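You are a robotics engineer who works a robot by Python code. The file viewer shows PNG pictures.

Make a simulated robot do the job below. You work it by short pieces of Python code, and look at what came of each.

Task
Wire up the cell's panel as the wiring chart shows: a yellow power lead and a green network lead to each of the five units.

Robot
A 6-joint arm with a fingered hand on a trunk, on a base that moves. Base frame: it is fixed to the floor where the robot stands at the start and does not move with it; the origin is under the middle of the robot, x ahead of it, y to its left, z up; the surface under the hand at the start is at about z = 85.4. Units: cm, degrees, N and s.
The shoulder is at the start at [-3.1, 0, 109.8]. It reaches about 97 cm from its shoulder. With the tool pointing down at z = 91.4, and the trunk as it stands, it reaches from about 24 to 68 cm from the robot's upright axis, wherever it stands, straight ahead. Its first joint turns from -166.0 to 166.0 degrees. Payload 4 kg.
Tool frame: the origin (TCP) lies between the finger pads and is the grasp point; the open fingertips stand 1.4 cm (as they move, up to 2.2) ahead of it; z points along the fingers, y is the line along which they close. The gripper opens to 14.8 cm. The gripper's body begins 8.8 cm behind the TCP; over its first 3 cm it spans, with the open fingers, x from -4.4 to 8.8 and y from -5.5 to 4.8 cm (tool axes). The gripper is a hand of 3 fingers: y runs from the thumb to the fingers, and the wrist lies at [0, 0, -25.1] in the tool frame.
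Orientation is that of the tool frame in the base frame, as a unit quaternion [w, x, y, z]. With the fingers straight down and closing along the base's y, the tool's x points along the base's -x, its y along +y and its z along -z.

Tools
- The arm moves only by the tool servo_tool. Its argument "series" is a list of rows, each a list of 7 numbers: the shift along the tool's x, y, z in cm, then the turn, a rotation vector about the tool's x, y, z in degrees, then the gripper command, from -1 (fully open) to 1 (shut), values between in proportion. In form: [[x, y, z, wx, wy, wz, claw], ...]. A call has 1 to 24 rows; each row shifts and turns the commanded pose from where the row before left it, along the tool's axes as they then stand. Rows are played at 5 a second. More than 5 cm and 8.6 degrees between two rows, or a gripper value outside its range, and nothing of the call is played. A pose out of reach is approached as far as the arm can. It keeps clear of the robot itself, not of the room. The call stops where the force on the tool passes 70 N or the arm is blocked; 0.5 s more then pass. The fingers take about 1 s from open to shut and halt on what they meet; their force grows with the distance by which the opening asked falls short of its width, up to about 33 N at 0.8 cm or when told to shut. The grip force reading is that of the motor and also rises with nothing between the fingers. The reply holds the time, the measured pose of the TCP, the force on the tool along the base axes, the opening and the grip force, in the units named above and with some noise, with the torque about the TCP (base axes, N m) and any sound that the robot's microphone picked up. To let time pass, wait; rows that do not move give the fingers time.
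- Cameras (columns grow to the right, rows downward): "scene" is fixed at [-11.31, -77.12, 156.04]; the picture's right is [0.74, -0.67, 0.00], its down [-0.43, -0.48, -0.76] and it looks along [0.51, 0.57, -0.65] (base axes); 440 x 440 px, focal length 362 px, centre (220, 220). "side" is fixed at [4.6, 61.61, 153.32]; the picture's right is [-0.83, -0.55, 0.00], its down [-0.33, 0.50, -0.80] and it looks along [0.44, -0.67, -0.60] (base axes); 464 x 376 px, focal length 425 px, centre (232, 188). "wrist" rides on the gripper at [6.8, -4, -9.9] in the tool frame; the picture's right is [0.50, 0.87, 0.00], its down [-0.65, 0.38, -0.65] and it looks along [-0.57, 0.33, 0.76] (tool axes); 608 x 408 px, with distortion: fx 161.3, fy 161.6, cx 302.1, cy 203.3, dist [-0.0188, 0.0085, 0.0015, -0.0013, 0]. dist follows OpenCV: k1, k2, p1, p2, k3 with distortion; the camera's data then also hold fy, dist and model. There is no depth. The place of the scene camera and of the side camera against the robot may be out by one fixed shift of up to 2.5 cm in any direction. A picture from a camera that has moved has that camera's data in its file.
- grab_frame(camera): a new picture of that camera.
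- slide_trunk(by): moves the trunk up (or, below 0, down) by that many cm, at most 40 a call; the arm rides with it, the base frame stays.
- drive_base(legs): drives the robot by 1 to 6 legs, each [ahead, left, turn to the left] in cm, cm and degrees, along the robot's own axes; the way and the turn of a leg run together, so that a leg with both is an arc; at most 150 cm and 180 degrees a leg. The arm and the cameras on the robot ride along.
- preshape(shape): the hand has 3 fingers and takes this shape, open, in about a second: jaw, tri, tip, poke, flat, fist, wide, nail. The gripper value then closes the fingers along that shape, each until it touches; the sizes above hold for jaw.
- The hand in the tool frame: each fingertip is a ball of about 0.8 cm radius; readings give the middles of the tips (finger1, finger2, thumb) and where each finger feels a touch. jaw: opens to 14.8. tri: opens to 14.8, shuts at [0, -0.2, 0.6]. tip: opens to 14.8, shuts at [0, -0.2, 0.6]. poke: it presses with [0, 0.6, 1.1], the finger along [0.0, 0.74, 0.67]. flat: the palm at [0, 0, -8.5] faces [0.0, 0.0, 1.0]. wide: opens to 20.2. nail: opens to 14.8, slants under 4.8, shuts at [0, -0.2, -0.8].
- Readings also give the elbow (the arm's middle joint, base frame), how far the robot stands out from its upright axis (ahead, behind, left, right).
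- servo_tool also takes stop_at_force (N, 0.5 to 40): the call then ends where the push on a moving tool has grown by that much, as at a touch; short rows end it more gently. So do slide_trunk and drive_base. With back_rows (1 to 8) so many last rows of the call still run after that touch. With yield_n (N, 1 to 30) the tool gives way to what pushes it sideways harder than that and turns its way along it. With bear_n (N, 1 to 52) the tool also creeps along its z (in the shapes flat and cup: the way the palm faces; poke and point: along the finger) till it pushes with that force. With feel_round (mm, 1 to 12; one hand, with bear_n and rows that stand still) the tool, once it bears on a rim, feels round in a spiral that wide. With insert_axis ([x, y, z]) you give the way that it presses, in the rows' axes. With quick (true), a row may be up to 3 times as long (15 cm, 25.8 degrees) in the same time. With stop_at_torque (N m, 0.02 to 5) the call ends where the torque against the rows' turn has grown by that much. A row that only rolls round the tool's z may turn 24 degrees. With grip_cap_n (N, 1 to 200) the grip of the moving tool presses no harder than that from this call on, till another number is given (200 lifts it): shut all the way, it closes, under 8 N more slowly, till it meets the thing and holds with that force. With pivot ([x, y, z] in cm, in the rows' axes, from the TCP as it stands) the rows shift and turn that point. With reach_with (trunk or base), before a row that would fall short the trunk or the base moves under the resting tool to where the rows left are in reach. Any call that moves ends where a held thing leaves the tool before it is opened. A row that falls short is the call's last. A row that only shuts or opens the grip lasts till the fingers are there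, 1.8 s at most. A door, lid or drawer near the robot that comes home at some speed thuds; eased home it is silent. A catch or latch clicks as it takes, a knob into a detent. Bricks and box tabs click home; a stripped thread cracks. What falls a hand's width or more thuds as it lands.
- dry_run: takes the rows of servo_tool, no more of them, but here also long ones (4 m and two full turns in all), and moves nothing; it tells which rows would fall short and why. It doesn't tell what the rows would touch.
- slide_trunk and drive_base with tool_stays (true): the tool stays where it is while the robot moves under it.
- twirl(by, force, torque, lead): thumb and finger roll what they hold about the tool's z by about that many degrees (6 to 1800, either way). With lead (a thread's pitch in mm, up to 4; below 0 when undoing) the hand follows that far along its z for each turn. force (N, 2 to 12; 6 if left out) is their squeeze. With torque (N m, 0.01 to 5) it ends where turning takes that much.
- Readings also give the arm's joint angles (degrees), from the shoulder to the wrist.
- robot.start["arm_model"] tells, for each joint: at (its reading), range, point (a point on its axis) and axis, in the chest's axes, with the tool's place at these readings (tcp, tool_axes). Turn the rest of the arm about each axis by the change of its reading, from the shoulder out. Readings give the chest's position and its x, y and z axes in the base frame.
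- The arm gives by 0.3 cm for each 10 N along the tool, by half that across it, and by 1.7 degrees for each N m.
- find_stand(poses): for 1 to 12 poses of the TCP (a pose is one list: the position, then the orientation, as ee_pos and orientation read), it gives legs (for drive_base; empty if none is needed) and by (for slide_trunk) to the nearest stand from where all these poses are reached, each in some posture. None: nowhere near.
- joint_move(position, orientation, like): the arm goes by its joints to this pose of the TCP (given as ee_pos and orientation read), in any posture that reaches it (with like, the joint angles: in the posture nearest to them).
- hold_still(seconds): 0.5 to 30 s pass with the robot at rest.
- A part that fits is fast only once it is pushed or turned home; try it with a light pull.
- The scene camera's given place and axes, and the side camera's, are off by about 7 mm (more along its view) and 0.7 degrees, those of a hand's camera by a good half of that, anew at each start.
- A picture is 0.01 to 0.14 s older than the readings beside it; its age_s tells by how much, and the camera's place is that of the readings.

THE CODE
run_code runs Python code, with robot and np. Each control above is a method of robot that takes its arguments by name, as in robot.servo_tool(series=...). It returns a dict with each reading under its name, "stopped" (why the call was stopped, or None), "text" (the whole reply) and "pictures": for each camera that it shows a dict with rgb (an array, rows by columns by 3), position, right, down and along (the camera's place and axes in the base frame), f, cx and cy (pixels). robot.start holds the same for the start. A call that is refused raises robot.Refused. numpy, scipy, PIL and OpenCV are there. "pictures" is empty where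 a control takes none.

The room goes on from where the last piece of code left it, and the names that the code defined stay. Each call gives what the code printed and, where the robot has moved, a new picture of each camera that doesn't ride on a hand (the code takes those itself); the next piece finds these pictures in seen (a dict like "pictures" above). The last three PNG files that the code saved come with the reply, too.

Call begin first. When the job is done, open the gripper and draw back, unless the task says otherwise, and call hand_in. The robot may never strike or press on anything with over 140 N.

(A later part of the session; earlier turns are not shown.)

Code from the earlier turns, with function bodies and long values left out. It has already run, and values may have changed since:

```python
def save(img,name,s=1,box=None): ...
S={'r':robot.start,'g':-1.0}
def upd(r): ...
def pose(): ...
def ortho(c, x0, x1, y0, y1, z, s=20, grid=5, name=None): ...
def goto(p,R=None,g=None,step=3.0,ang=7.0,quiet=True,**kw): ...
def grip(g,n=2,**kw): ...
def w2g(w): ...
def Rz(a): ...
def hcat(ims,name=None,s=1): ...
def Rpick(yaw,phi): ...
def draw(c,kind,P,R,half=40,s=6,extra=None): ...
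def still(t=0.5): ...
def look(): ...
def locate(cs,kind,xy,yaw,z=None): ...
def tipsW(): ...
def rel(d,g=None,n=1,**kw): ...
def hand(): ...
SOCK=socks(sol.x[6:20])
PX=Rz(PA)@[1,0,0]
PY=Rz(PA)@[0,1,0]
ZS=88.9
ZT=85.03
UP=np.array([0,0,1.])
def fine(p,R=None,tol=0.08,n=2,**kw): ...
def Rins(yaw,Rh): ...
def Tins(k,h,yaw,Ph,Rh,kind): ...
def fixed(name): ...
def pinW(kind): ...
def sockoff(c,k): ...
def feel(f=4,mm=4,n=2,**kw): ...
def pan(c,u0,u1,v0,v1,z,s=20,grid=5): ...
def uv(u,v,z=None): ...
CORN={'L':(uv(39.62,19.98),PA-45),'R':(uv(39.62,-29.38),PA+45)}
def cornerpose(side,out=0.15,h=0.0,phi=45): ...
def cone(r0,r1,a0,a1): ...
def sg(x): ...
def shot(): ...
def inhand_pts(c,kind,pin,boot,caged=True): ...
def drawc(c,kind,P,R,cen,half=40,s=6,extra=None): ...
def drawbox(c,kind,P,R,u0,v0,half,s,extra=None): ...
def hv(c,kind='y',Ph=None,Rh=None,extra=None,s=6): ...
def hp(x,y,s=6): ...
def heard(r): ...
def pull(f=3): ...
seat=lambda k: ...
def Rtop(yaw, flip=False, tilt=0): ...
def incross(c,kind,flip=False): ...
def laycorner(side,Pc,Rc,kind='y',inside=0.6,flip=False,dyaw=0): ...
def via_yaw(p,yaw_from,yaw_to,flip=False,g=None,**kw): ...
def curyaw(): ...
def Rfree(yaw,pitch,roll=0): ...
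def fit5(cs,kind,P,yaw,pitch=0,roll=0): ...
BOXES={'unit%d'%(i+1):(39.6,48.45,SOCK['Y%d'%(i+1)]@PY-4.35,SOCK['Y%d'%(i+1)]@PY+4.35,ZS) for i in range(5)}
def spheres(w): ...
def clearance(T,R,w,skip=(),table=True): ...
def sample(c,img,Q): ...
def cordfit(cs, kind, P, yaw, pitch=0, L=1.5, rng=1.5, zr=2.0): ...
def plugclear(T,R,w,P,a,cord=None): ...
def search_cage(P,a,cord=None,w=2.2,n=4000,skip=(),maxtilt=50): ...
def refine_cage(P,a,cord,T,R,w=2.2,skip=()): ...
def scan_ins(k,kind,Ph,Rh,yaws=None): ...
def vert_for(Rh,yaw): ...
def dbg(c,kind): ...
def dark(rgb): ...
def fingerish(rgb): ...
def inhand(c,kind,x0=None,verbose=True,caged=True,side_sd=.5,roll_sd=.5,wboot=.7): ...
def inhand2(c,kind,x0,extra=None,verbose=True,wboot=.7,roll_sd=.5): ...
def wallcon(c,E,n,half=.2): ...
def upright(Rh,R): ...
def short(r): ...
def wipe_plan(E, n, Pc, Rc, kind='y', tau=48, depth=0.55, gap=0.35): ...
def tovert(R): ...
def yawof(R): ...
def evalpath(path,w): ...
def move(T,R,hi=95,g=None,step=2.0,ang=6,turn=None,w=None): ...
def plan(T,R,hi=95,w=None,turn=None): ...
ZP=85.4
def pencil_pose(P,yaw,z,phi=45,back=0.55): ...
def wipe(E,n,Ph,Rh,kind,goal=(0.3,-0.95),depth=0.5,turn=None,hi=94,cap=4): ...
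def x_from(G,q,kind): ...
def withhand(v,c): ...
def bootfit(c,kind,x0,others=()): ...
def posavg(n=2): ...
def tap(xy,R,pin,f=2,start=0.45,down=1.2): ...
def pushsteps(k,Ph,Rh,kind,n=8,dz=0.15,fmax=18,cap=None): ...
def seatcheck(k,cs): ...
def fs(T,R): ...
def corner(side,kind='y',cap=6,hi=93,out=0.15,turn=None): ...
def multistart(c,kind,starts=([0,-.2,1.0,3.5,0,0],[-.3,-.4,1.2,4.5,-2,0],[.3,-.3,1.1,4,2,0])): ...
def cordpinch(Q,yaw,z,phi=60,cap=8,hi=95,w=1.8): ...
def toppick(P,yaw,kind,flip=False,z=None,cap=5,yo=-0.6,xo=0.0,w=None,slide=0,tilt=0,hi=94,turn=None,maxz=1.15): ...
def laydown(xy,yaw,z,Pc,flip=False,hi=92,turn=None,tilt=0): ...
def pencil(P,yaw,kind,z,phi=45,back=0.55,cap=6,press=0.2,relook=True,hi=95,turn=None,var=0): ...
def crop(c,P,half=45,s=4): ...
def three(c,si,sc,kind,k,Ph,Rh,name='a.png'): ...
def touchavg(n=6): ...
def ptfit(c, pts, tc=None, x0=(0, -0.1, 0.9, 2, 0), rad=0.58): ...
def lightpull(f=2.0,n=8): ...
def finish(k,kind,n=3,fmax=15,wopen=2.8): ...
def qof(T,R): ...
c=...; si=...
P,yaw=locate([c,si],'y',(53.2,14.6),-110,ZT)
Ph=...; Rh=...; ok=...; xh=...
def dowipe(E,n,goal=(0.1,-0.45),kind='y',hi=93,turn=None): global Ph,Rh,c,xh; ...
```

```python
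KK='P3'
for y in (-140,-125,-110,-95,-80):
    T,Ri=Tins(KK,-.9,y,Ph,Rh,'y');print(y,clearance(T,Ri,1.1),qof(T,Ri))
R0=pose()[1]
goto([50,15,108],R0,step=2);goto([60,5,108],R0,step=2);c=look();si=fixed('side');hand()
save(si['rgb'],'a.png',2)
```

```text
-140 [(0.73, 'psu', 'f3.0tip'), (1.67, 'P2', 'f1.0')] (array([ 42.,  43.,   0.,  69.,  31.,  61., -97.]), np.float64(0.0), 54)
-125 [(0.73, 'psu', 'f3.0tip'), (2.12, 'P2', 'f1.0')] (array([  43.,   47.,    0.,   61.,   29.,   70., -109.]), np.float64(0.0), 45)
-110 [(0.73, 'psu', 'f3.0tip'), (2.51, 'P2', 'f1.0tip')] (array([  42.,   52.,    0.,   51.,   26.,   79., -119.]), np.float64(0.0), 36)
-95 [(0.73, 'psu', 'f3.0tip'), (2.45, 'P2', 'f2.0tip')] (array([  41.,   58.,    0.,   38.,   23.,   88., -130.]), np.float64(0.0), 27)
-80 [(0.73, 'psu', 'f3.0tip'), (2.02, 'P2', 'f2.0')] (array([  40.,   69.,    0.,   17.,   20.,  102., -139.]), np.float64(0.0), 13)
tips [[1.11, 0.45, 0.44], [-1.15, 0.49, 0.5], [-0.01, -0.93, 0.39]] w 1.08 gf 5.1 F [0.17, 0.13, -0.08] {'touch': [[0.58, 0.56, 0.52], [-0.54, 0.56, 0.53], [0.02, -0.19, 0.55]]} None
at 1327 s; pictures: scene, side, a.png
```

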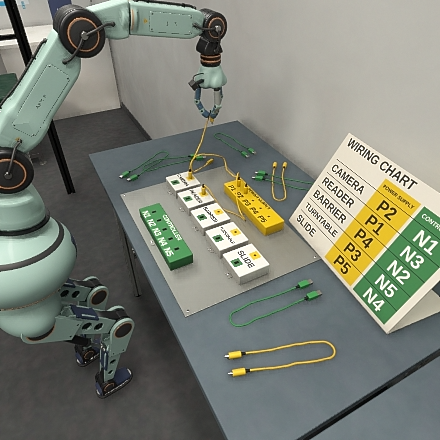

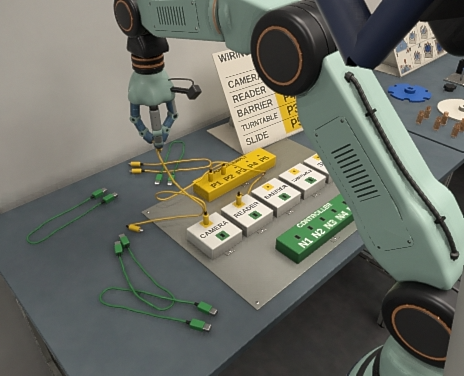

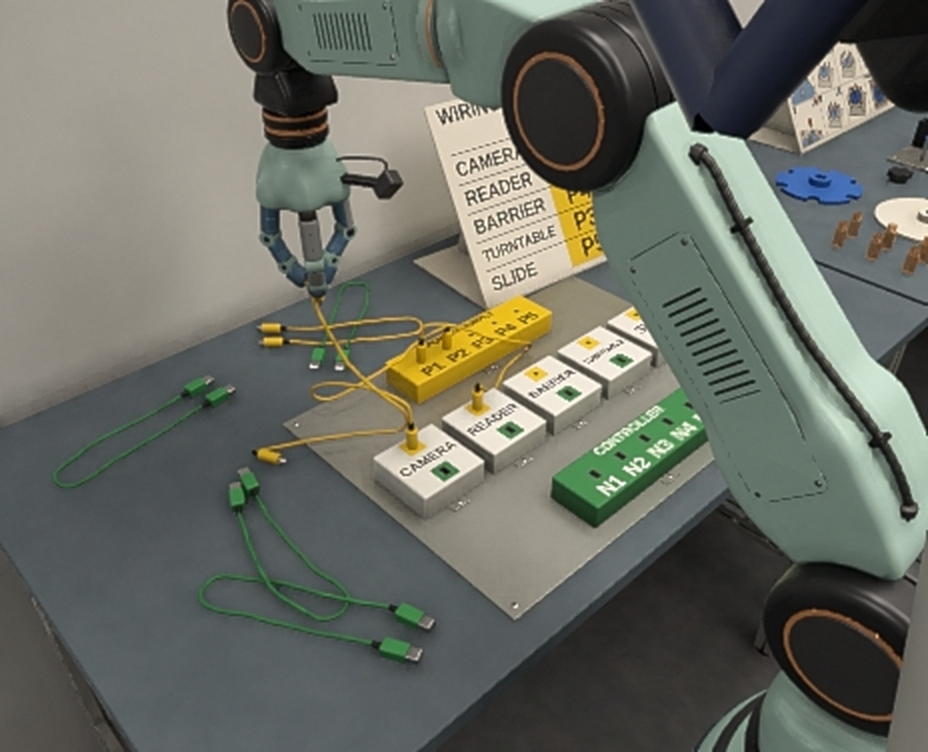

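```python
T,Ri=Tins(KK,0,-125,Ph,Rh,'y')
goto([62,-8,108],R0,step=2);goto(T+PX*1.5+UP*9,Ri,step=1.5,ang=5,stop_at_force=3);hand()
goto(T+PX*1.2+UP*2.2,Ri,step=1.5);goto(T+UP*1.0,Ri,step=.8);still();c=shot();si=fixed('side');sc=fixed('scene');hand();print(sockoff(c,KK))
hcat([hv(c,s=8,extra=[SOCK[KK]]),hv(c,'y',Ph,Rh,s=8)],'a.png');save(si['rgb'],'b.png',3,(100,110,330,290))
```

```text
tips [[1.11, 0.45, 0.44], [-1.15, 0.49, 0.5], [-0.01, -0.93, 0.39]] w 1.08 gf 4.9 F [0.9, -0.2, -1.4] {'touch': [[0.64, 0.47, 0.47], [-0.68, 0.45, 0.45], [-0.03, -0.17, 0.61]]} None
tips [[1.11, 0.45, 0.44], [-1.15, 0.49, 0.5], [-0.01, -0.93, 0.39]] w 1.08 gf 5.1 F [0.01, -0.06, 0.02] {'touch': [[0.58, 0.48, 0.46], [-0.68, 0.47, 0.47], [-0.06, -0.13, 0.61]]} None
[ 0.02 -0.02  0.  ]
at 1338 s; pictures: scene, side, a.png, b.png
```

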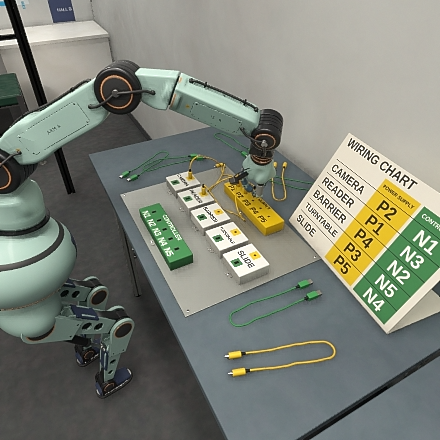

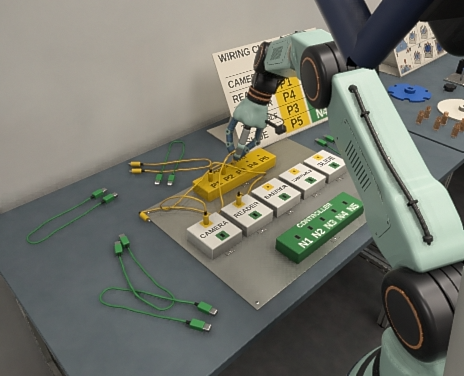

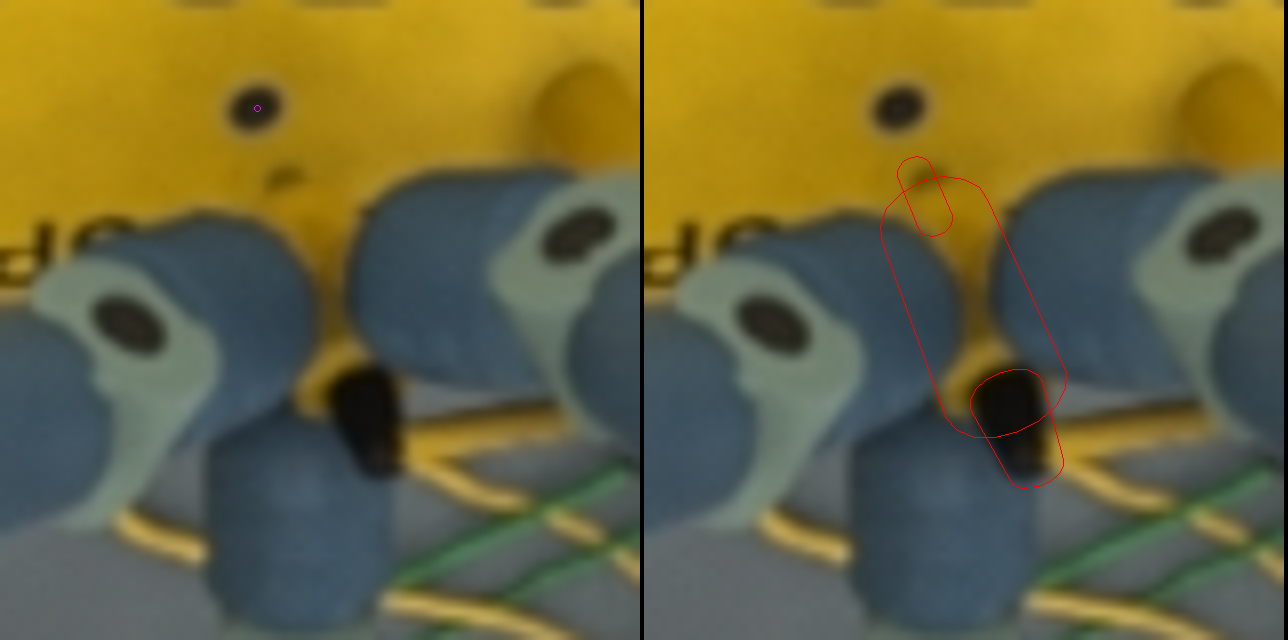

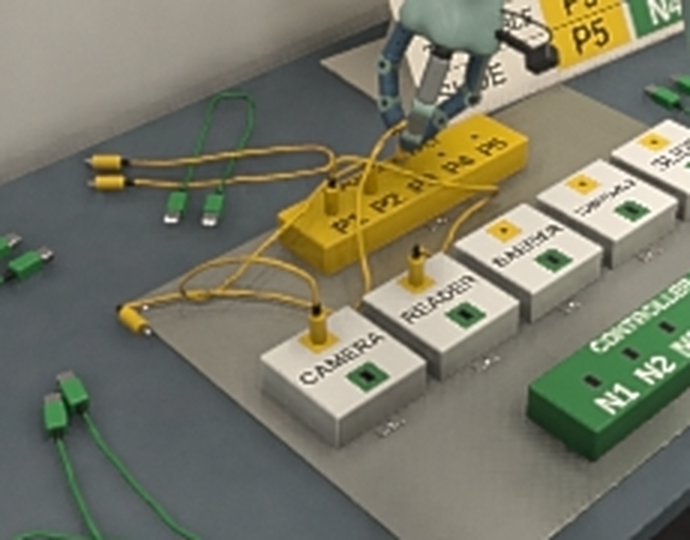

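```python
tc,_=touchavg(3)
Ph,Rh,xh=ptfit(c,[(2.2,hp(288,186,8),.7),(-1.3,hp(352,392,8),.7),(-2.3,hp(379,460,8),.7)],tc,rad=.63)
pin=Ph+2.2*Rh[:,0];Ri=upright(Rh,pose()[1])
dz=tap(SOCK[KK][:2],Ri,pin,f=2,start=0.6,down=1.1)
c=shot();si=fixed('side');sc=fixed('scene');hand();three(c,si,sc,'y',KK,Ph,Rh)
```

```text
ptfit [-0.1   0.11  1.61 14.08 -1.52] res [ 0.26  0.08  0.86 -0.63  0.32  0.09  0.33 -0.8  -1.1 ] tip [-0.16 -0.43  3.75]
tap at [0. 0.] -> tip off [-0.12  0.01 -0.2 ] F [ 0.44 -0.21 -0.12] stopped
tips [[1.11, 0.45, 0.44], [-1.15, 0.49, 0.5], [-0.06, -0.83, 0.39]] w 1.08 gf 5.4 F [0.38, -0.31, -0.12] {'touch': [[0.58, 0.53, 0.53], [-0.59, 0.55, 0.51], [-0.05, -0.25, 0.6]]} None
at 1344 s; pictures: scene, side, a.png
```

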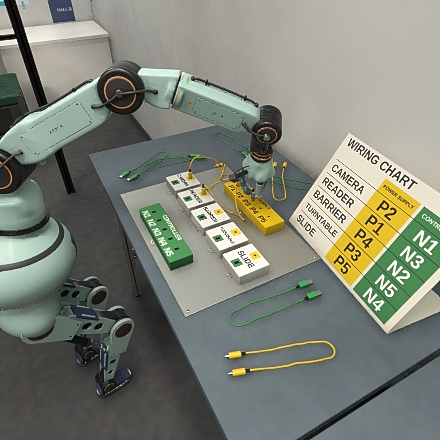

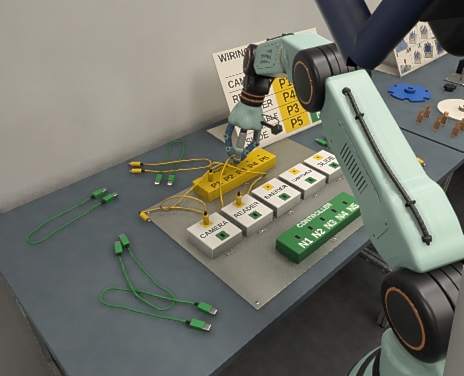

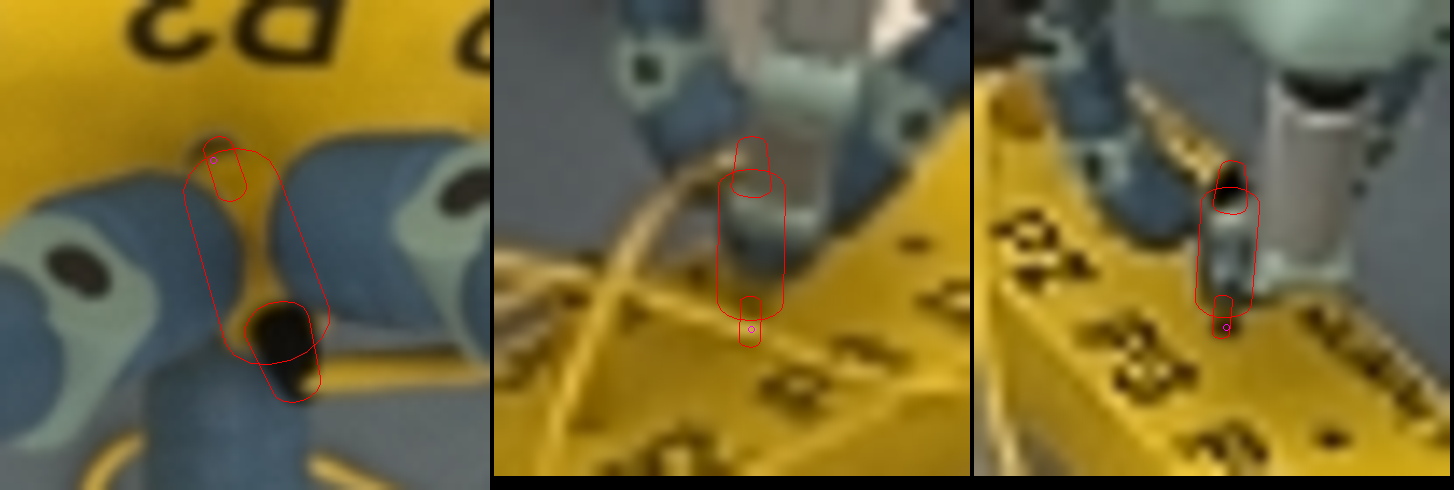

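```python
rel(PX*.06)
h=pushsteps(KK,Ph,Rh,'y',n=8,dz=.2,fmax=15.5,cap=10)
if h:
    c,si,sc=finish(KK,'y');save(si['rgb'],'b.png',3,(100,110,330,290))
else:
    c=shot();si=fixed('side');sc=fixed('scene');hand();three(c,si,sc,'y',KK,Ph,Rh)
```

```text
tip [-0.08  0.03 -0.23] F [ 0.12 -0.53  2.06] gf 9.8 tips [ 1.11  0.45  0.44 -1.2   0.45  0.53  0.01 -0.7   0.39] []
tip [ 0.05 -0.05 -0.4 ] F [ 0.32 -0.29  4.34] gf 10.5 tips [ 1.11  0.45  0.44 -1.2   0.45  0.53  0.01 -0.7   0.39] []
tip [-0.07 -0.07 -0.53] F [ 0.41 -0.38  5.99] gf 10.1 tips [ 1.11  0.45  0.44 -1.2   0.45  0.53  0.01 -0.7   0.39] []
tip [-0.12 -0.1  -0.41] F [ 0.22 -0.25  7.22] gf 9.9 tips [ 1.11  0.45  0.44 -1.21  0.49  0.54  0.01 -0.7   0.39] []
tip [ 0.1  -0.02 -0.68] F [ 0.24 -0.19  9.6 ] gf 9.5 tips [ 1.11  0.45  0.44 -1.21  0.49  0.54  0.02 -0.67  0.29] []
tip [-0.05 -0.1  -0.79] F [ 0.92 -0.34 11.77] gf 10.9 tips [ 1.11  0.45  0.44 -1.21  0.49  0.54 -0.01 -0.68  0.25] []
tip [-0.01 -0.12 -1.1 ] F [-0.01 -1.58  9.76] gf 9.6 tips [ 1.11  0.45  0.44 -1.21  0.49  0.54 -0.01 -0.68  0.25] ['heard: snap']
tip [-0.01 -0.12 -1.13] F [-0.65 -0.98 12.12] gf 10.0 tips [ 1.11  0.45  0.44 -1.09  0.47  0.49 -0.01 -0.68  0.25] []
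tip [-0.07 -0.02 -1.2 ] F [-0.28 -1.9  14.17] gf 9.9 tips [ 1.11  0.45  0.44 -1.08  0.51  0.36 -0.01 -0.68  0.25] []
tip [-0.1  -0.04 -1.24] F [-0.37 -2.26 16.29] gf 10.3 tips [ 1.1   0.52  0.46 -1.21  0.5   0.44 -0.01 -0.68  0.25] []
pull F [-1.15, -1.13, -4.5] after 5 steps
at 1363 s; pictures: scene, side, a.png, b.png
```

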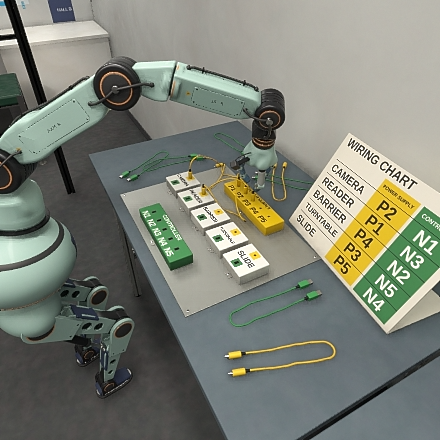

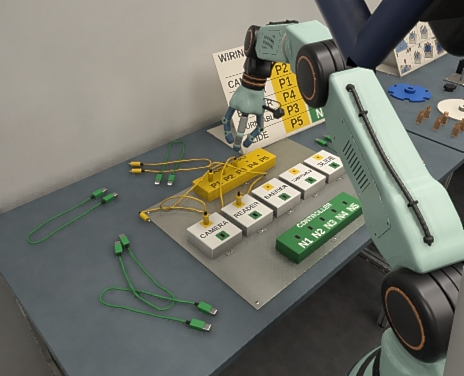

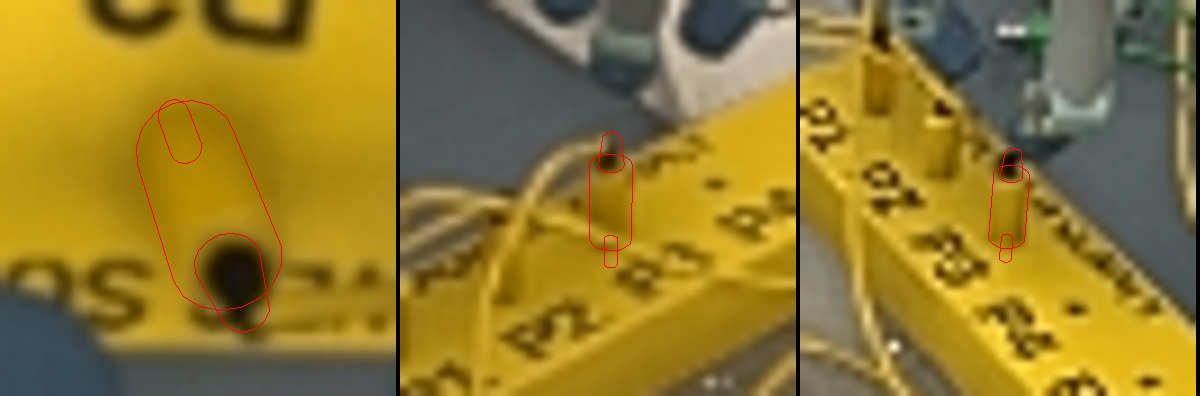

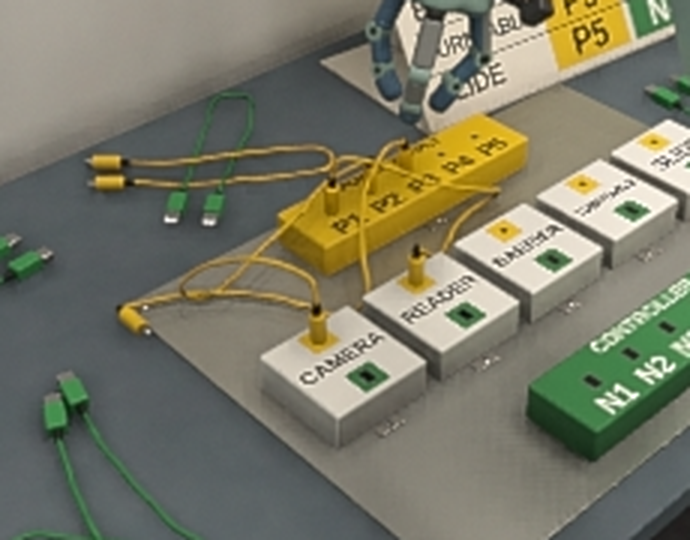

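```python
move([54,4,103],Rtop(150),hi=103,g=w2g(13),w=13);c=look()
goto([58,-2,103],Rtop(165));c2=look();si=fixed('side')
hcat([ortho(c,45,72,-22,14,ZP+.4,21),ortho(c2,45,72,-22,14,ZP+.4,21)],'a.png');save(c['rgb'],'b.png',2)
```

```text
at 1369 s; pictures: scene, side, a.png, b.png
```

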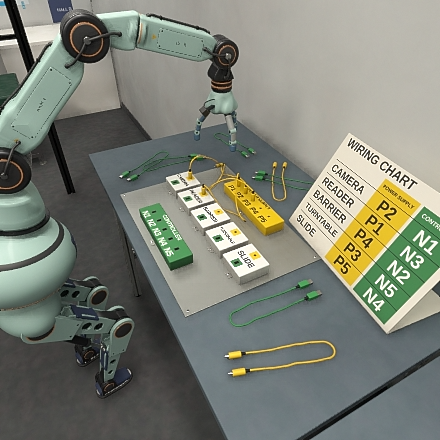

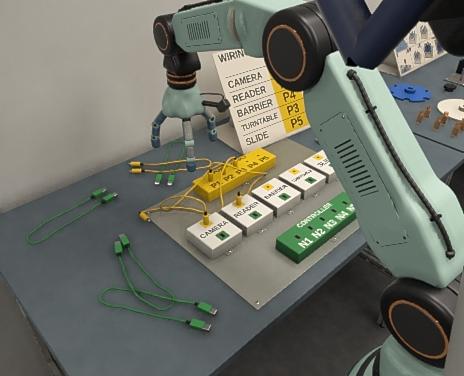

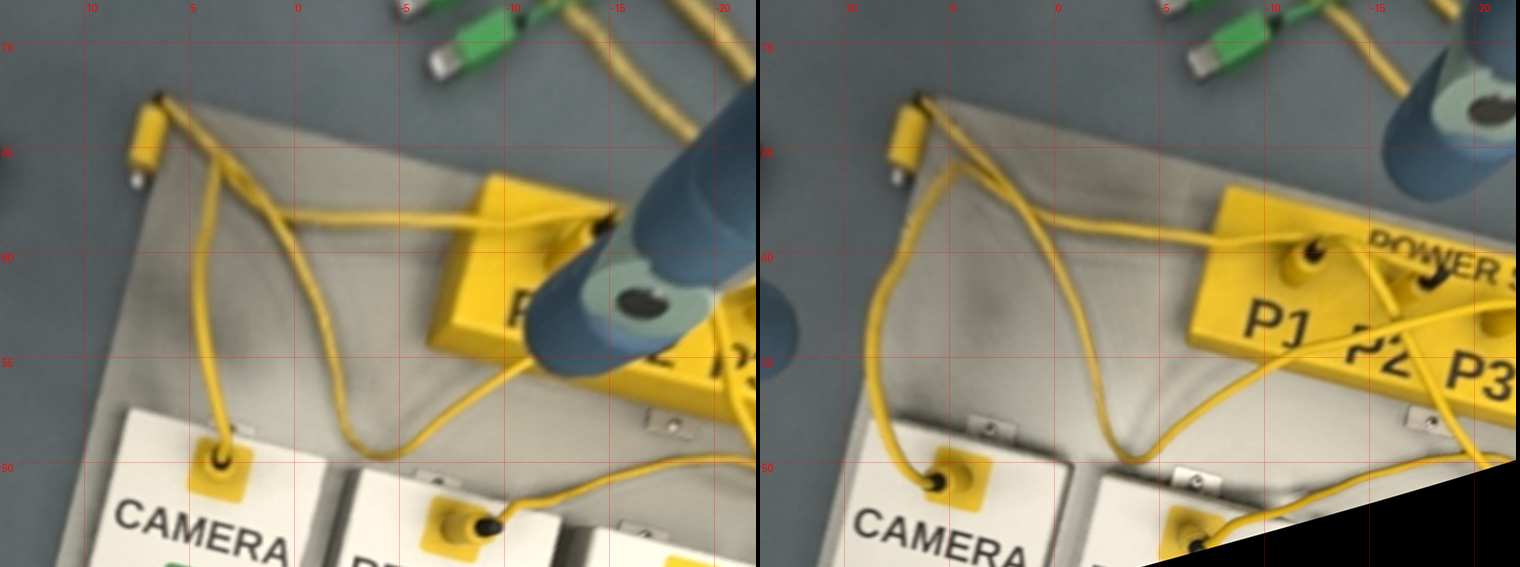

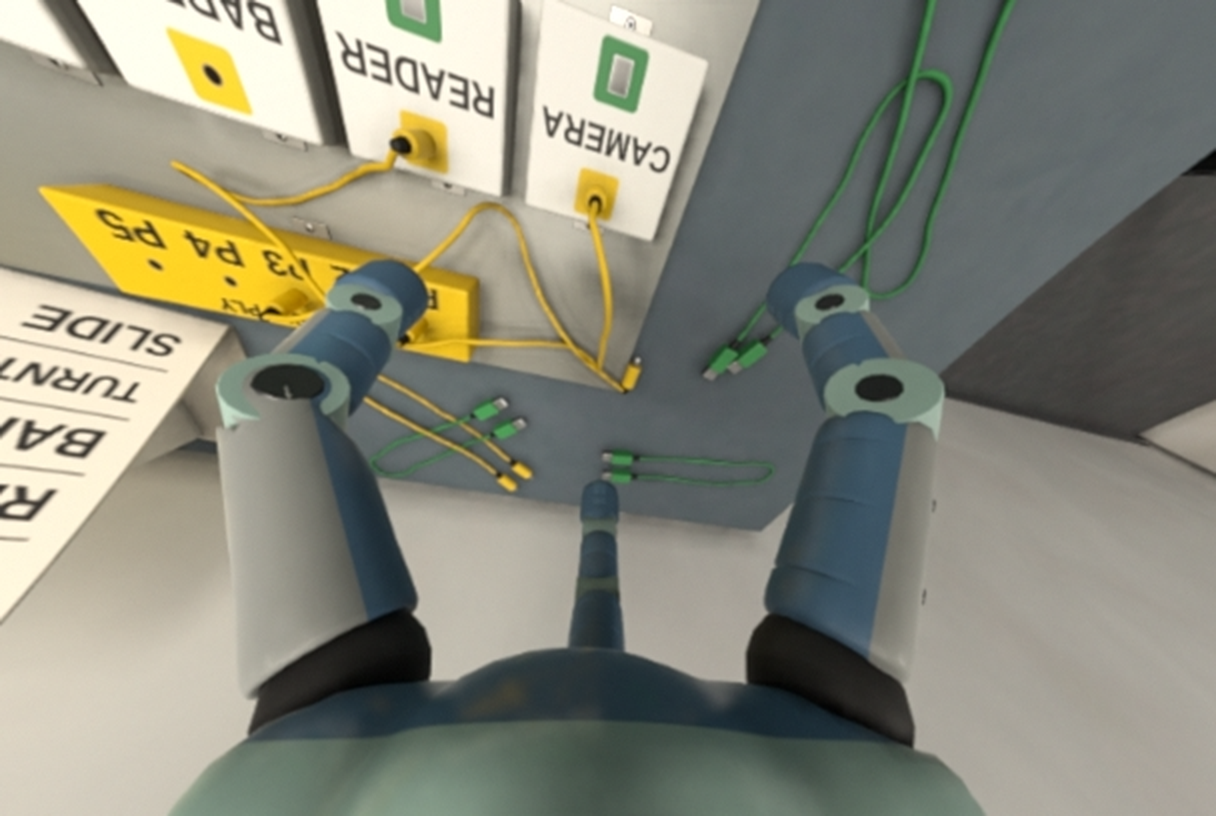

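```python
move([64,9,93],Rtop(163),hi=99,g=w2g(6),w=6);c3=look()
P5,R5,a5=fit5([c,c2,c3,si],'y',np.array([65.7,7.1,85.7]),163)
hcat([draw(c3,'y',P5,R5,45,6),draw(c,'y',P5,R5,30,9)],'a.png')
```

```text
goto: err 0.44 cm 0.6 deg pos [64.08, 8.77, 98.63] F [1.1, -1.0, -0.5] w 6.03 gf 0.0 q [7.6, 36.2, 0.0, 62.6, 0.8, 71.6, -81.0] stop: None
fit [65.32  6.83 86.01] uv [61.61 22.75] [159.6    5.33] rms 0.281
at 1373 s; pictures: scene, side, a.png
```

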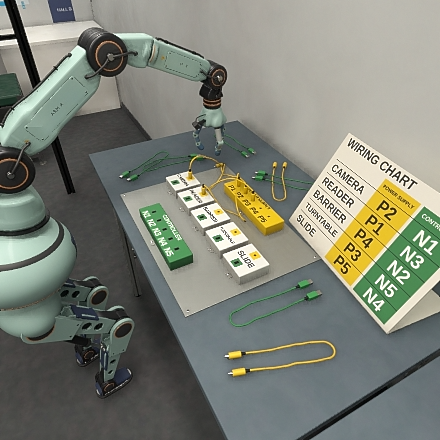

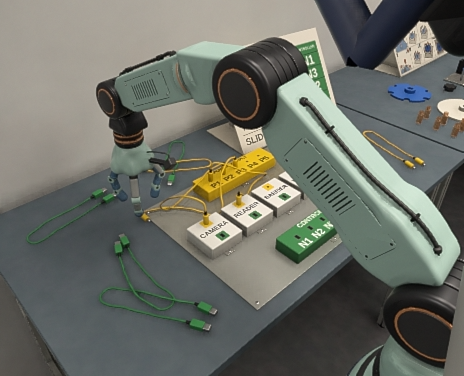

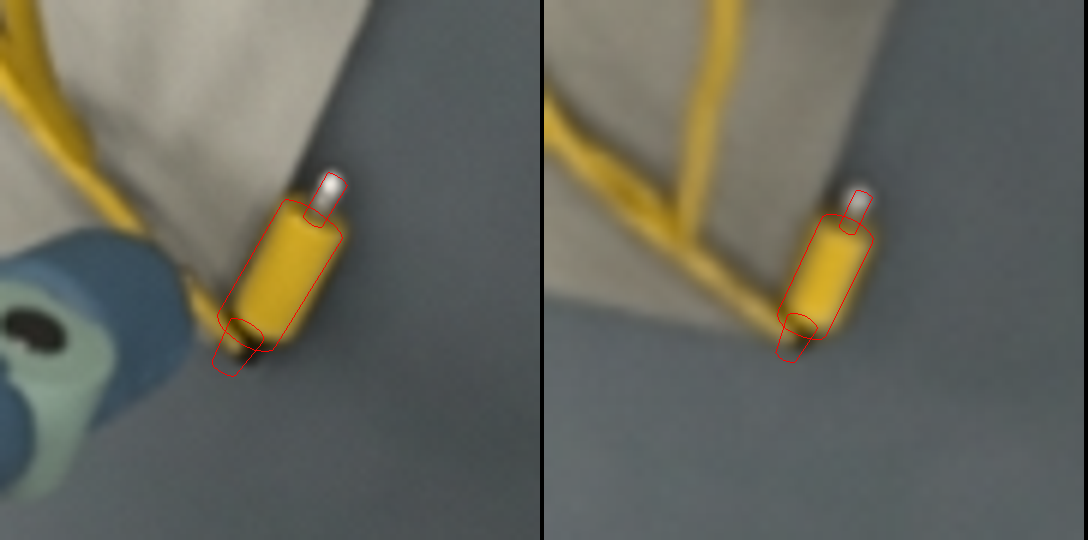

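```python
def edgepick(P,yaw,kind,shift,flip=False,xo=0.0,w=2.6,yo=-0.6,cap=5,hi=92,zedge=ZP):
    R=Rtop(yaw,flip);T=np.array([P[0],P[1],zedge+.87])-R@[-xo if flip else xo,yo,.6]
    move(T+UP*3,R,hi,g=w2g(w),w=w);fine(T+UP*1.2,R,stop_at_force=4,n=1)
    r=rel([0,0,-1.5],None,8,stop_at_force=2.5);print('down',tipsW()[:,2]-ZT,r.get('touch'))
    rel(UP*.12);rel(shift,None,6,stop_at_force=4);r=rel(-UP*.9,None,6,stop_at_force=3);still();tz=tipsW()[:,2]-ZT;print('down',tz,S['r'].get('touch'));S['c0']=shot()
    if tz.max()>1.1: print('NOT DOWN');return False
    grip(1,3,grip_cap_n=cap);rel(UP*1.5,None,3);still();hand();t=S['r'].get('touch');return bool(t and t[2] and (t[0] or t[1]))
ok=edgepick(np.array([65.45,6.95,85.65]),161,'y',PY*2.3,xo=-0.2);print(ok)
c=shot();ims=[hv(S['c0'],s=5)]
if ok: Pc,Rc=incross(c,'y');ims.append(hv(c,'y',Pc,Rc,s=5))
hcat(ims,'a.png')
```

```text
down [1.33 1.24 1.25] [None, None, [0.0, -2.29, 1.5]]
down [1.01 0.96 0.93] None
tips [[1.11, 0.62, 0.5], [-1.26, 0.71, 0.58], [0.05, -1.45, 0.5]] w 1.45 gf 3.4 F [0.09, -0.33, 0.0] {'touch': [[0.6, 0.8, 1.0], [-0.94, 0.32, 0.67], [-0.45, -1.0, 0.62]]} None
True
cross [-0.83 -0.62  0.6  25.97 16.37] rms 0.169
at 1387 s; pictures: scene, side, a.png
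```

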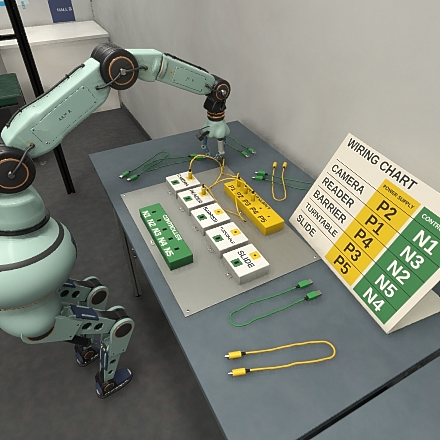

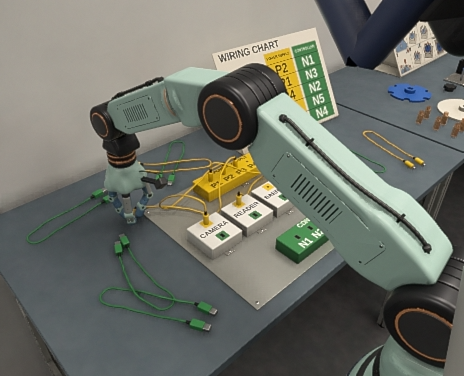

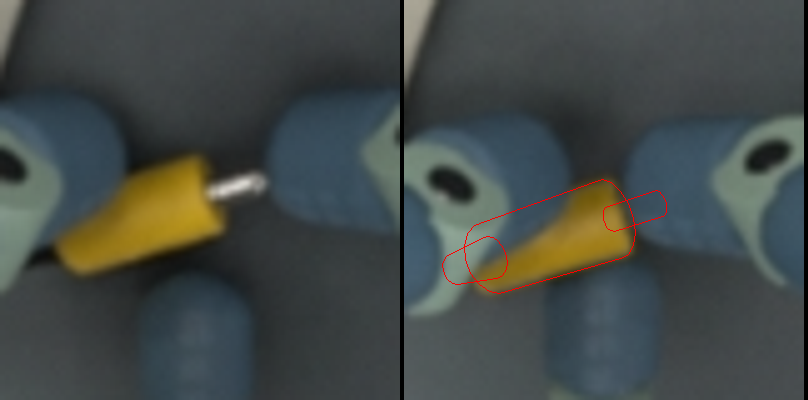

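```python
for xy,y in (((56,12),195),((54.5,12.3),190),((54.5,12.3),205)):
    T,R=pencil_pose([xy[0],xy[1],86],y,ZT);print(xy,y,qof(T,R),qof(T+UP*6,R))
laydown((54.5,12.6),225,ZT,np.array([-.6,-.55,.6]),hi=88.5);c=look();si=fixed('side')
hcat([crop(c,np.array([54.5,12.5,85.6]),70,4),ortho(si,40,75,-15,25,ZT+.4,16)],'a.png')
```

```text
(56, 12) 195 (array([  0.,  77.,   0.,  12., -13., 124., -18.]), np.float64(0.21), -9) (array([  0.,  72.,   0.,  12., -14., 129., -20.]), np.float64(0.2), -14)
(54.5, 12.3) 190 (array([  1.,  69.,   0.,  30.,  -9., 116., -12.]), np.float64(0.0), -1) (array([  1.,  64.,   0.,  30.,  -9., 121., -13.]), np.float64(0.0), -6)
(54.5, 12.3) 205 (array([ -3.,  64.,   0.,  41., -17., 108., -21.]), np.float64(0.0), 7) (array([ -3.,  59.,   0.,  41., -17., 113., -23.]), np.float64(0.0), 2)
laid: tips [1.1  1.14 1.17] [[0.71, 0.69, 0.98], [-0.91, 0.2, 0.68], [-0.45, -1.0, 0.61]]
at 1396 s; pictures: scene, side, a.png
```

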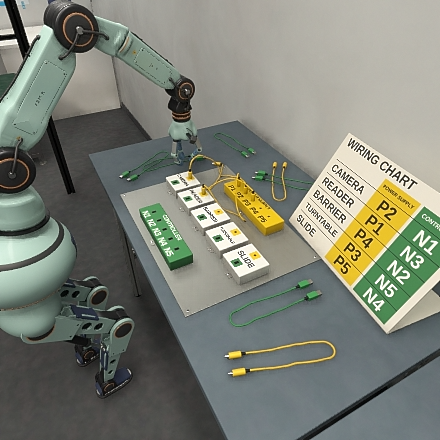

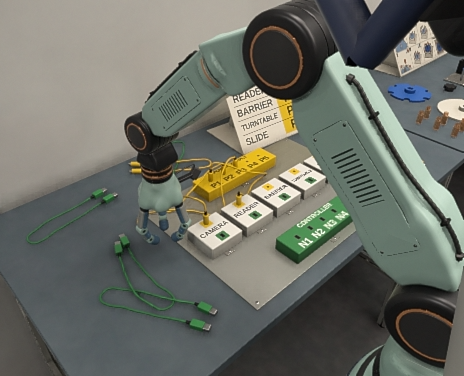

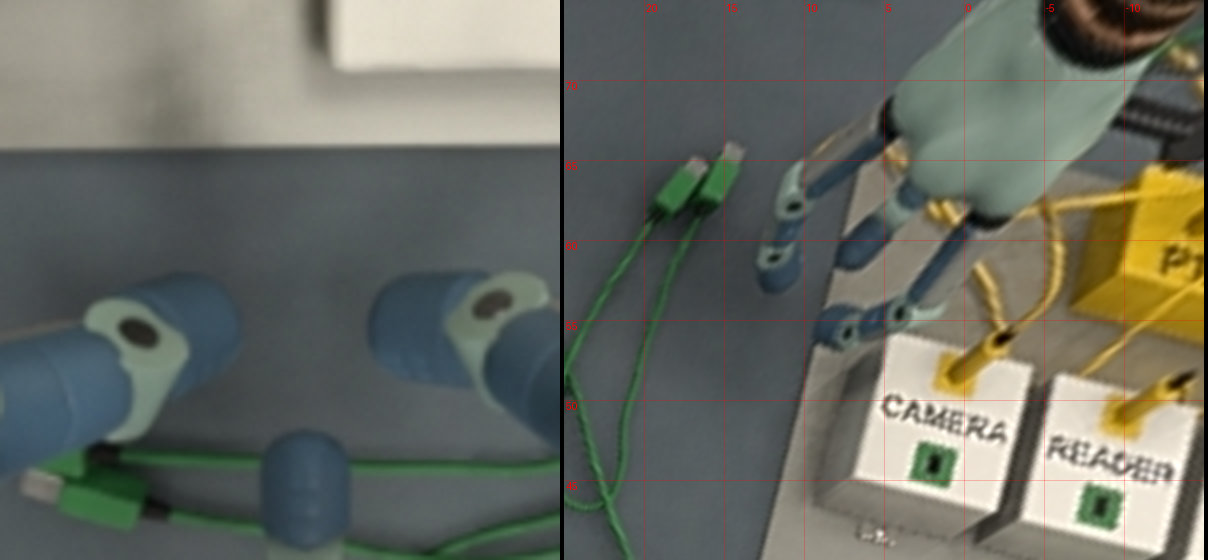

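```python
move([56,8,101],Rtop(165),hi=101,g=w2g(13),w=13);c=look();si=fixed('side')
hcat([ortho(c,45,75,-15,22,ZT+.5,19),ortho(si,45,75,-15,22,ZT+.5,19)],'a.png')
```

```text
at 1401 s; pictures: scene, side, a.png
```

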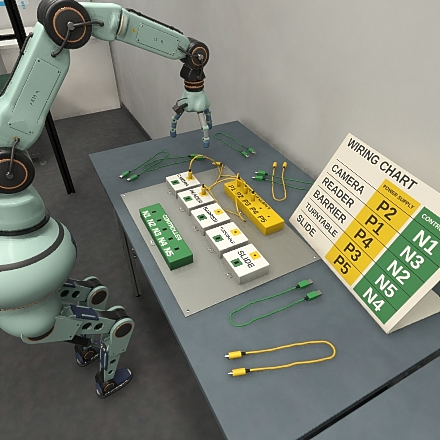

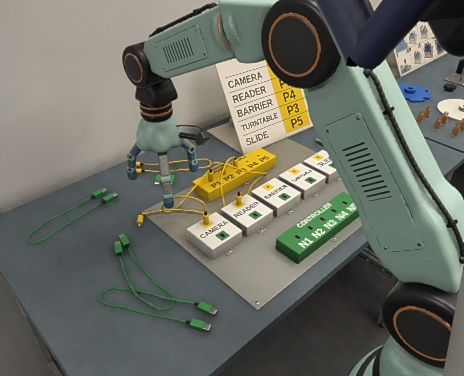

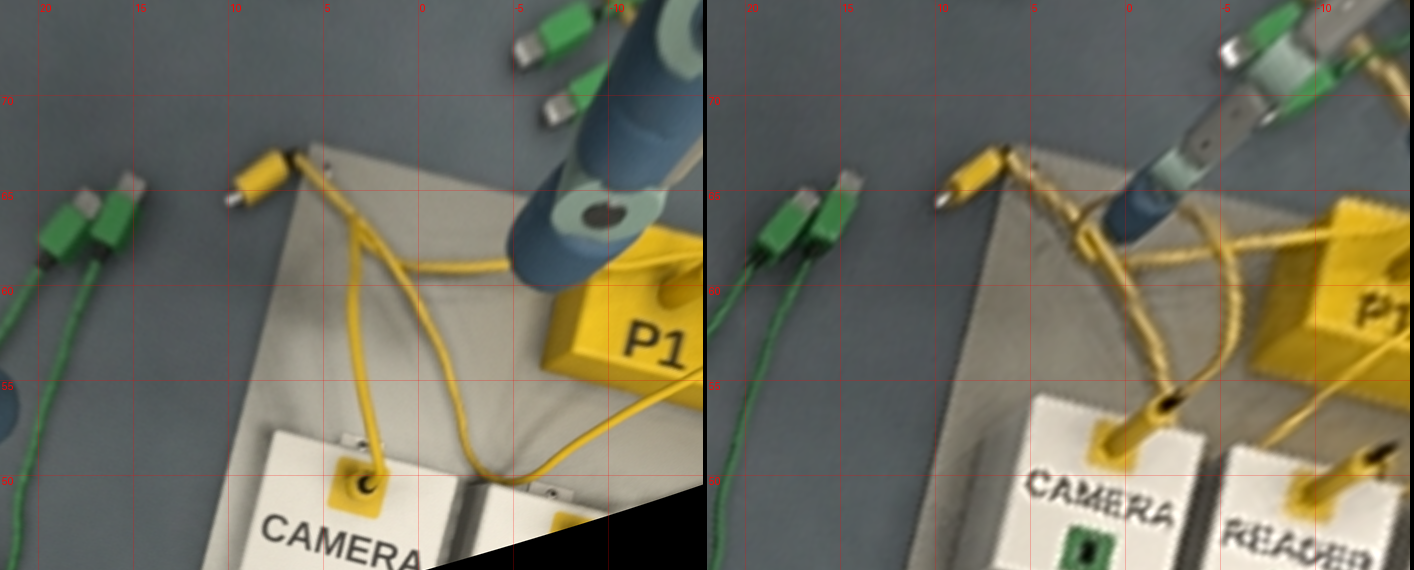

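```python
Q=np.array([63,2.5,86.8]);ims=[];cs=[]
for y,T in ((165,[62,5,94]),(90,[64,2,94]),(230,[64,4,94])):
    move(T,Rtop(y),hi=99,g=w2g(13),w=13) if y==165 else (rel(UP*5,None,2),move(T,Rtop(y),hi=99,w=13));c=look();cs.append(c);ims.append(crop(c,Q,60,5))
rel(UP*5,None,2);hcat(ims,'a.png')
```

```text
at 1419 s; pictures: scene, side, a.png
```

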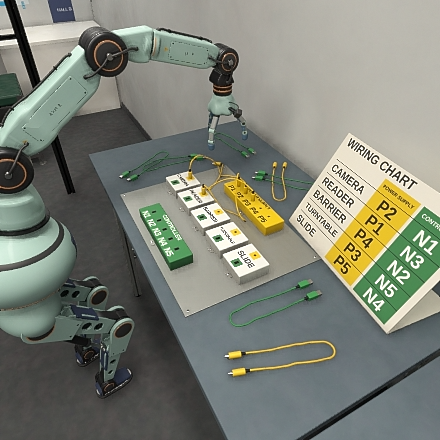

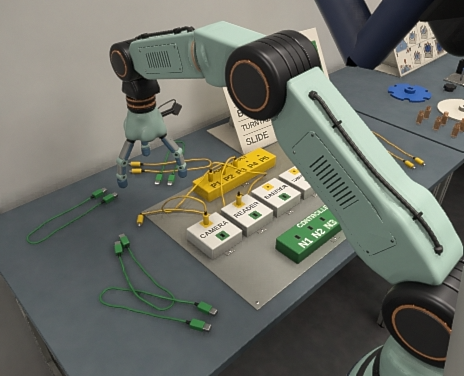

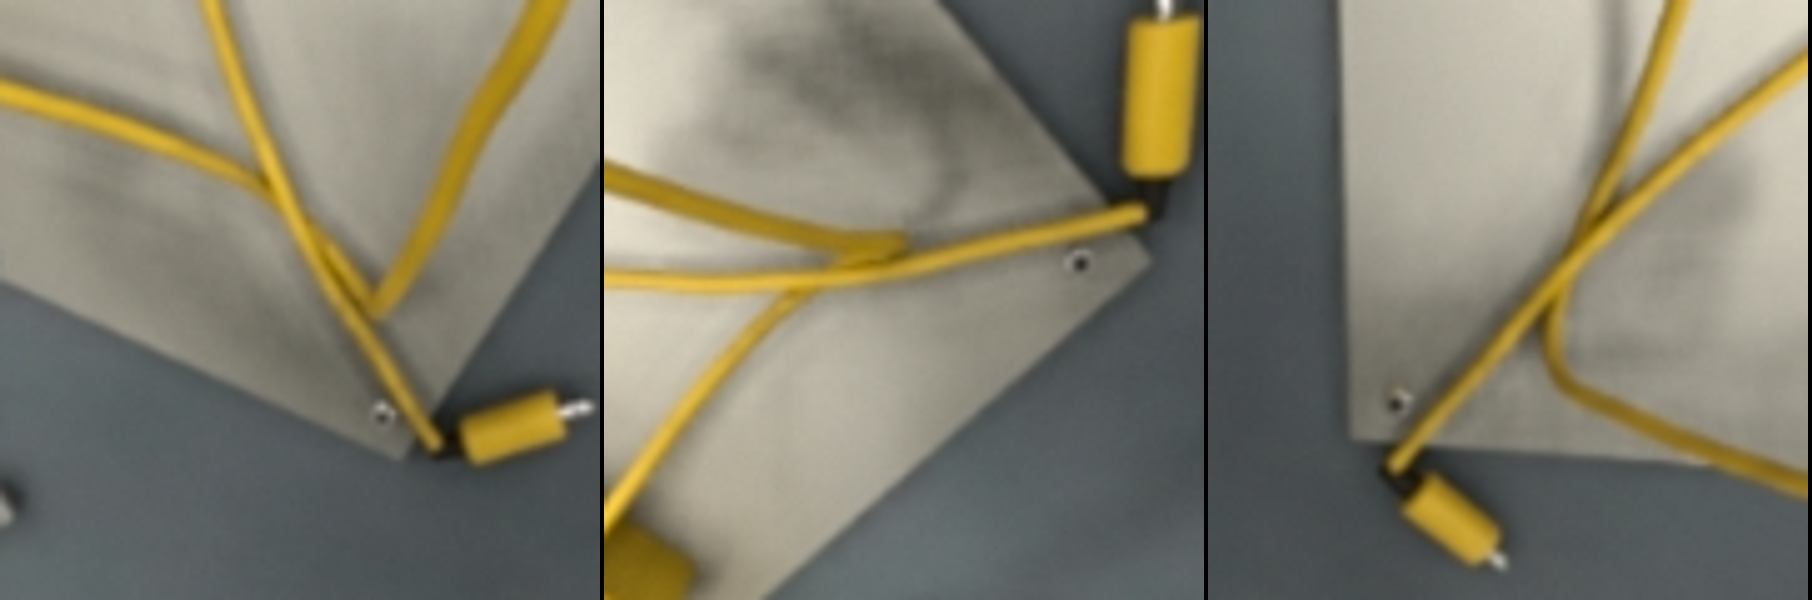

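```python
P,yaw=locate(cs,'y',(65.8,8.3),125,ZT)
ok=toppick(P,yaw,'y',z=ZT,hi=99,xo=0.1,yo=-0.7);print(ok)
c=shot();ims=[hv(S['c0'],s=4)]
if ok:
    Pc,Rc=incross(c,'y');ims.append(hv(c,'y',Pc,Rc,s=4))
    laydown((70.3,7.6),-45,ZT,Pc,hi=88.5,turn=-1);c=look();ims.append(crop(c,np.array([70,7.6,85.6]),60,4))
hcat(ims,'a.png')
```

```text
plug [65.49  8.29 85.63] yaw 126.1 rms 0.253
down [0.8  0.81 0.81] [[1.49, 1.18, 1.43], [-1.41, 1.16, 1.46], None]
tips [[1.18, 0.7, 0.46], [-1.31, 0.83, 0.48], [-0.03, -1.62, 0.44]] w 1.92 gf 3.7 F [-0.03, -0.38, -0.04] {'touch': [[1.15, 0.07, 0.68], [-1.0, 0.35, 0.74], [-0.09, -1.11, 0.68]]} None
True
cross [ 0.05 -0.55  0.68 -7.88  4.13] rms 0.227
laid: tips [0.98 1.02 1.06] [[1.22, 0.1, 0.67], [-0.95, 0.3, 0.72], [0.06, -0.99, 0.84]]
at 1449 s; pictures: scene, side, a.png
```

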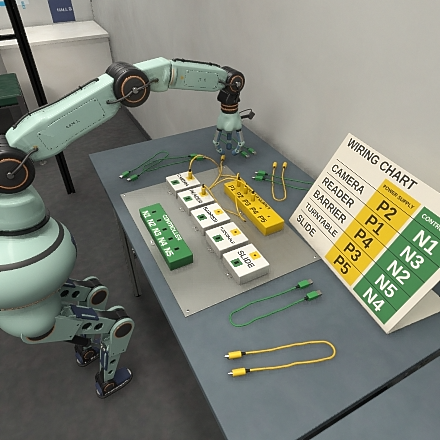

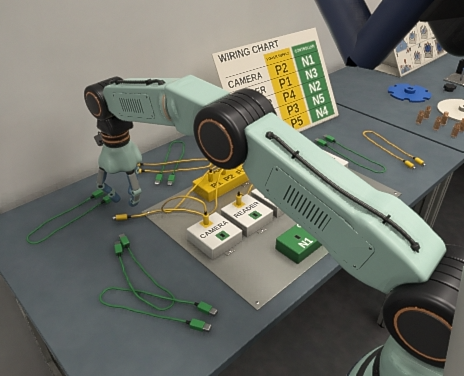

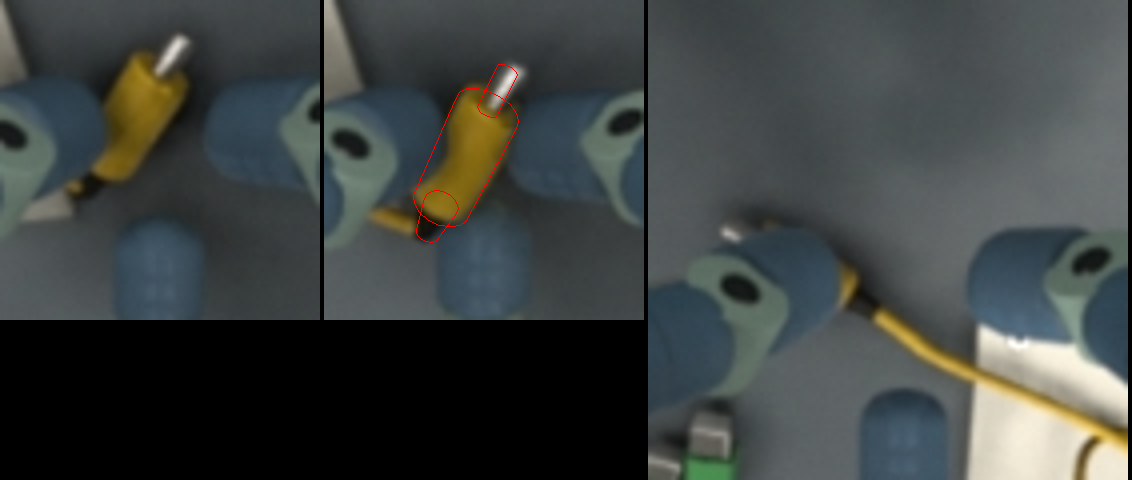

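```python
def VAR(var): return (Rz(-120*var) if var else np.eye(3)),{0:([0,1],2),1:([1,2],0),2:([2,0],1)}[var]
def cornerpose(side,out=0.15,h=0.0,phi=45,var=0):
    Rv,(low,top)=VAR(var);C,yaw=CORN[side];R=Rpick(yaw,phi)@Rv;t=np.array(S['r']['fingertips']);G=t[low].mean(0)
    return C-out*Rz(yaw)[:,0]+UP*(0.85+h)-R@G,R
def corner(side,kind='y',cap=6,hi=93,out=0.15,turn=None,var=0):
    Rv,(low,top)=VAR(var)
    C,cy=CORN[side];T,Rc=cornerpose(side,out=out,h=0.5,var=var);w1=1.5 if kind=='y' else 1.85
    print('clear',clearance(T-UP*1.2,Rc,w1));S['ims']=[]
    move(T+UP*1.2,Rc,hi,turn=turn,step=1.8,ang=5);T,Rc=cornerpose(side,out=out,h=0.5,var=var);fine(T,Rc,step=1,n=1);t=S['r'].get('touch')
    if not(t and t[low[0]] and t[low[1]]): print('LOST');hand();S['c']=shot();return False
    r=rel([0,0,-0.8],None,6,stop_at_force=2.5);c1=shot();print('on corner',Rz(cy).T@(tipsW()[low].mean(0)-C))
    R=pose()[1];dn=lambda d,g:[float(v) for v in R.T@(-UP*d)]+[0,0,0,g]
    r=upd(robot.servo_tool(series=[dn(.35,1),dn(.3,w2g(w1)),dn(.1,w2g(w1)),dn(0,w2g(w1))]));S['g']=w2g(w1)
    c2=shot();print('sunk',(tipsW()-C)[:,2],r.get('touch'),r['contact_force'],r['stopped'])
    if not (r.get('touch') and r['touch'][top]):
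        r=rel([0,0,-0.45],None,4,stop_at_force=2.5);print('sunk more',(tipsW()-C)[:,2],r.get('touch'))
    grip(1,3,grip_cap_n=cap);still();hand()
    rel(UP*1.5,None,3);rel(UP*0.8-Rz(cy)[:,0]*1.5,None,2);still();hand();c3=shot()
    S['ims']=[hv(c1,extra=[C],s=4),hv(c2,extra=[C],s=4)];S['c']=c3
    t=S['r'].get('touch');return bool(t and all(t))
goto([66,9,95],Rtop(30),g=w2g(9));c=look();si=fixed('side')
P,yaw=locate([si],'y',(70,11),55,ZT);P,yaw=locate([c,si],'y',P,yaw,ZT)
hcat([draw(c,'y',P,Rz(yaw),60,4),ortho(si,55,85,-10,25,ZT+.5,16)],'a.png')
```

```text
plug [69.85  9.84 85.63] yaw 34.8 rms 0.183
plug [69.79 10.03 85.63] yaw 40.6 rms 0.222
at 1452 s; pictures: scene, side, a.png
```

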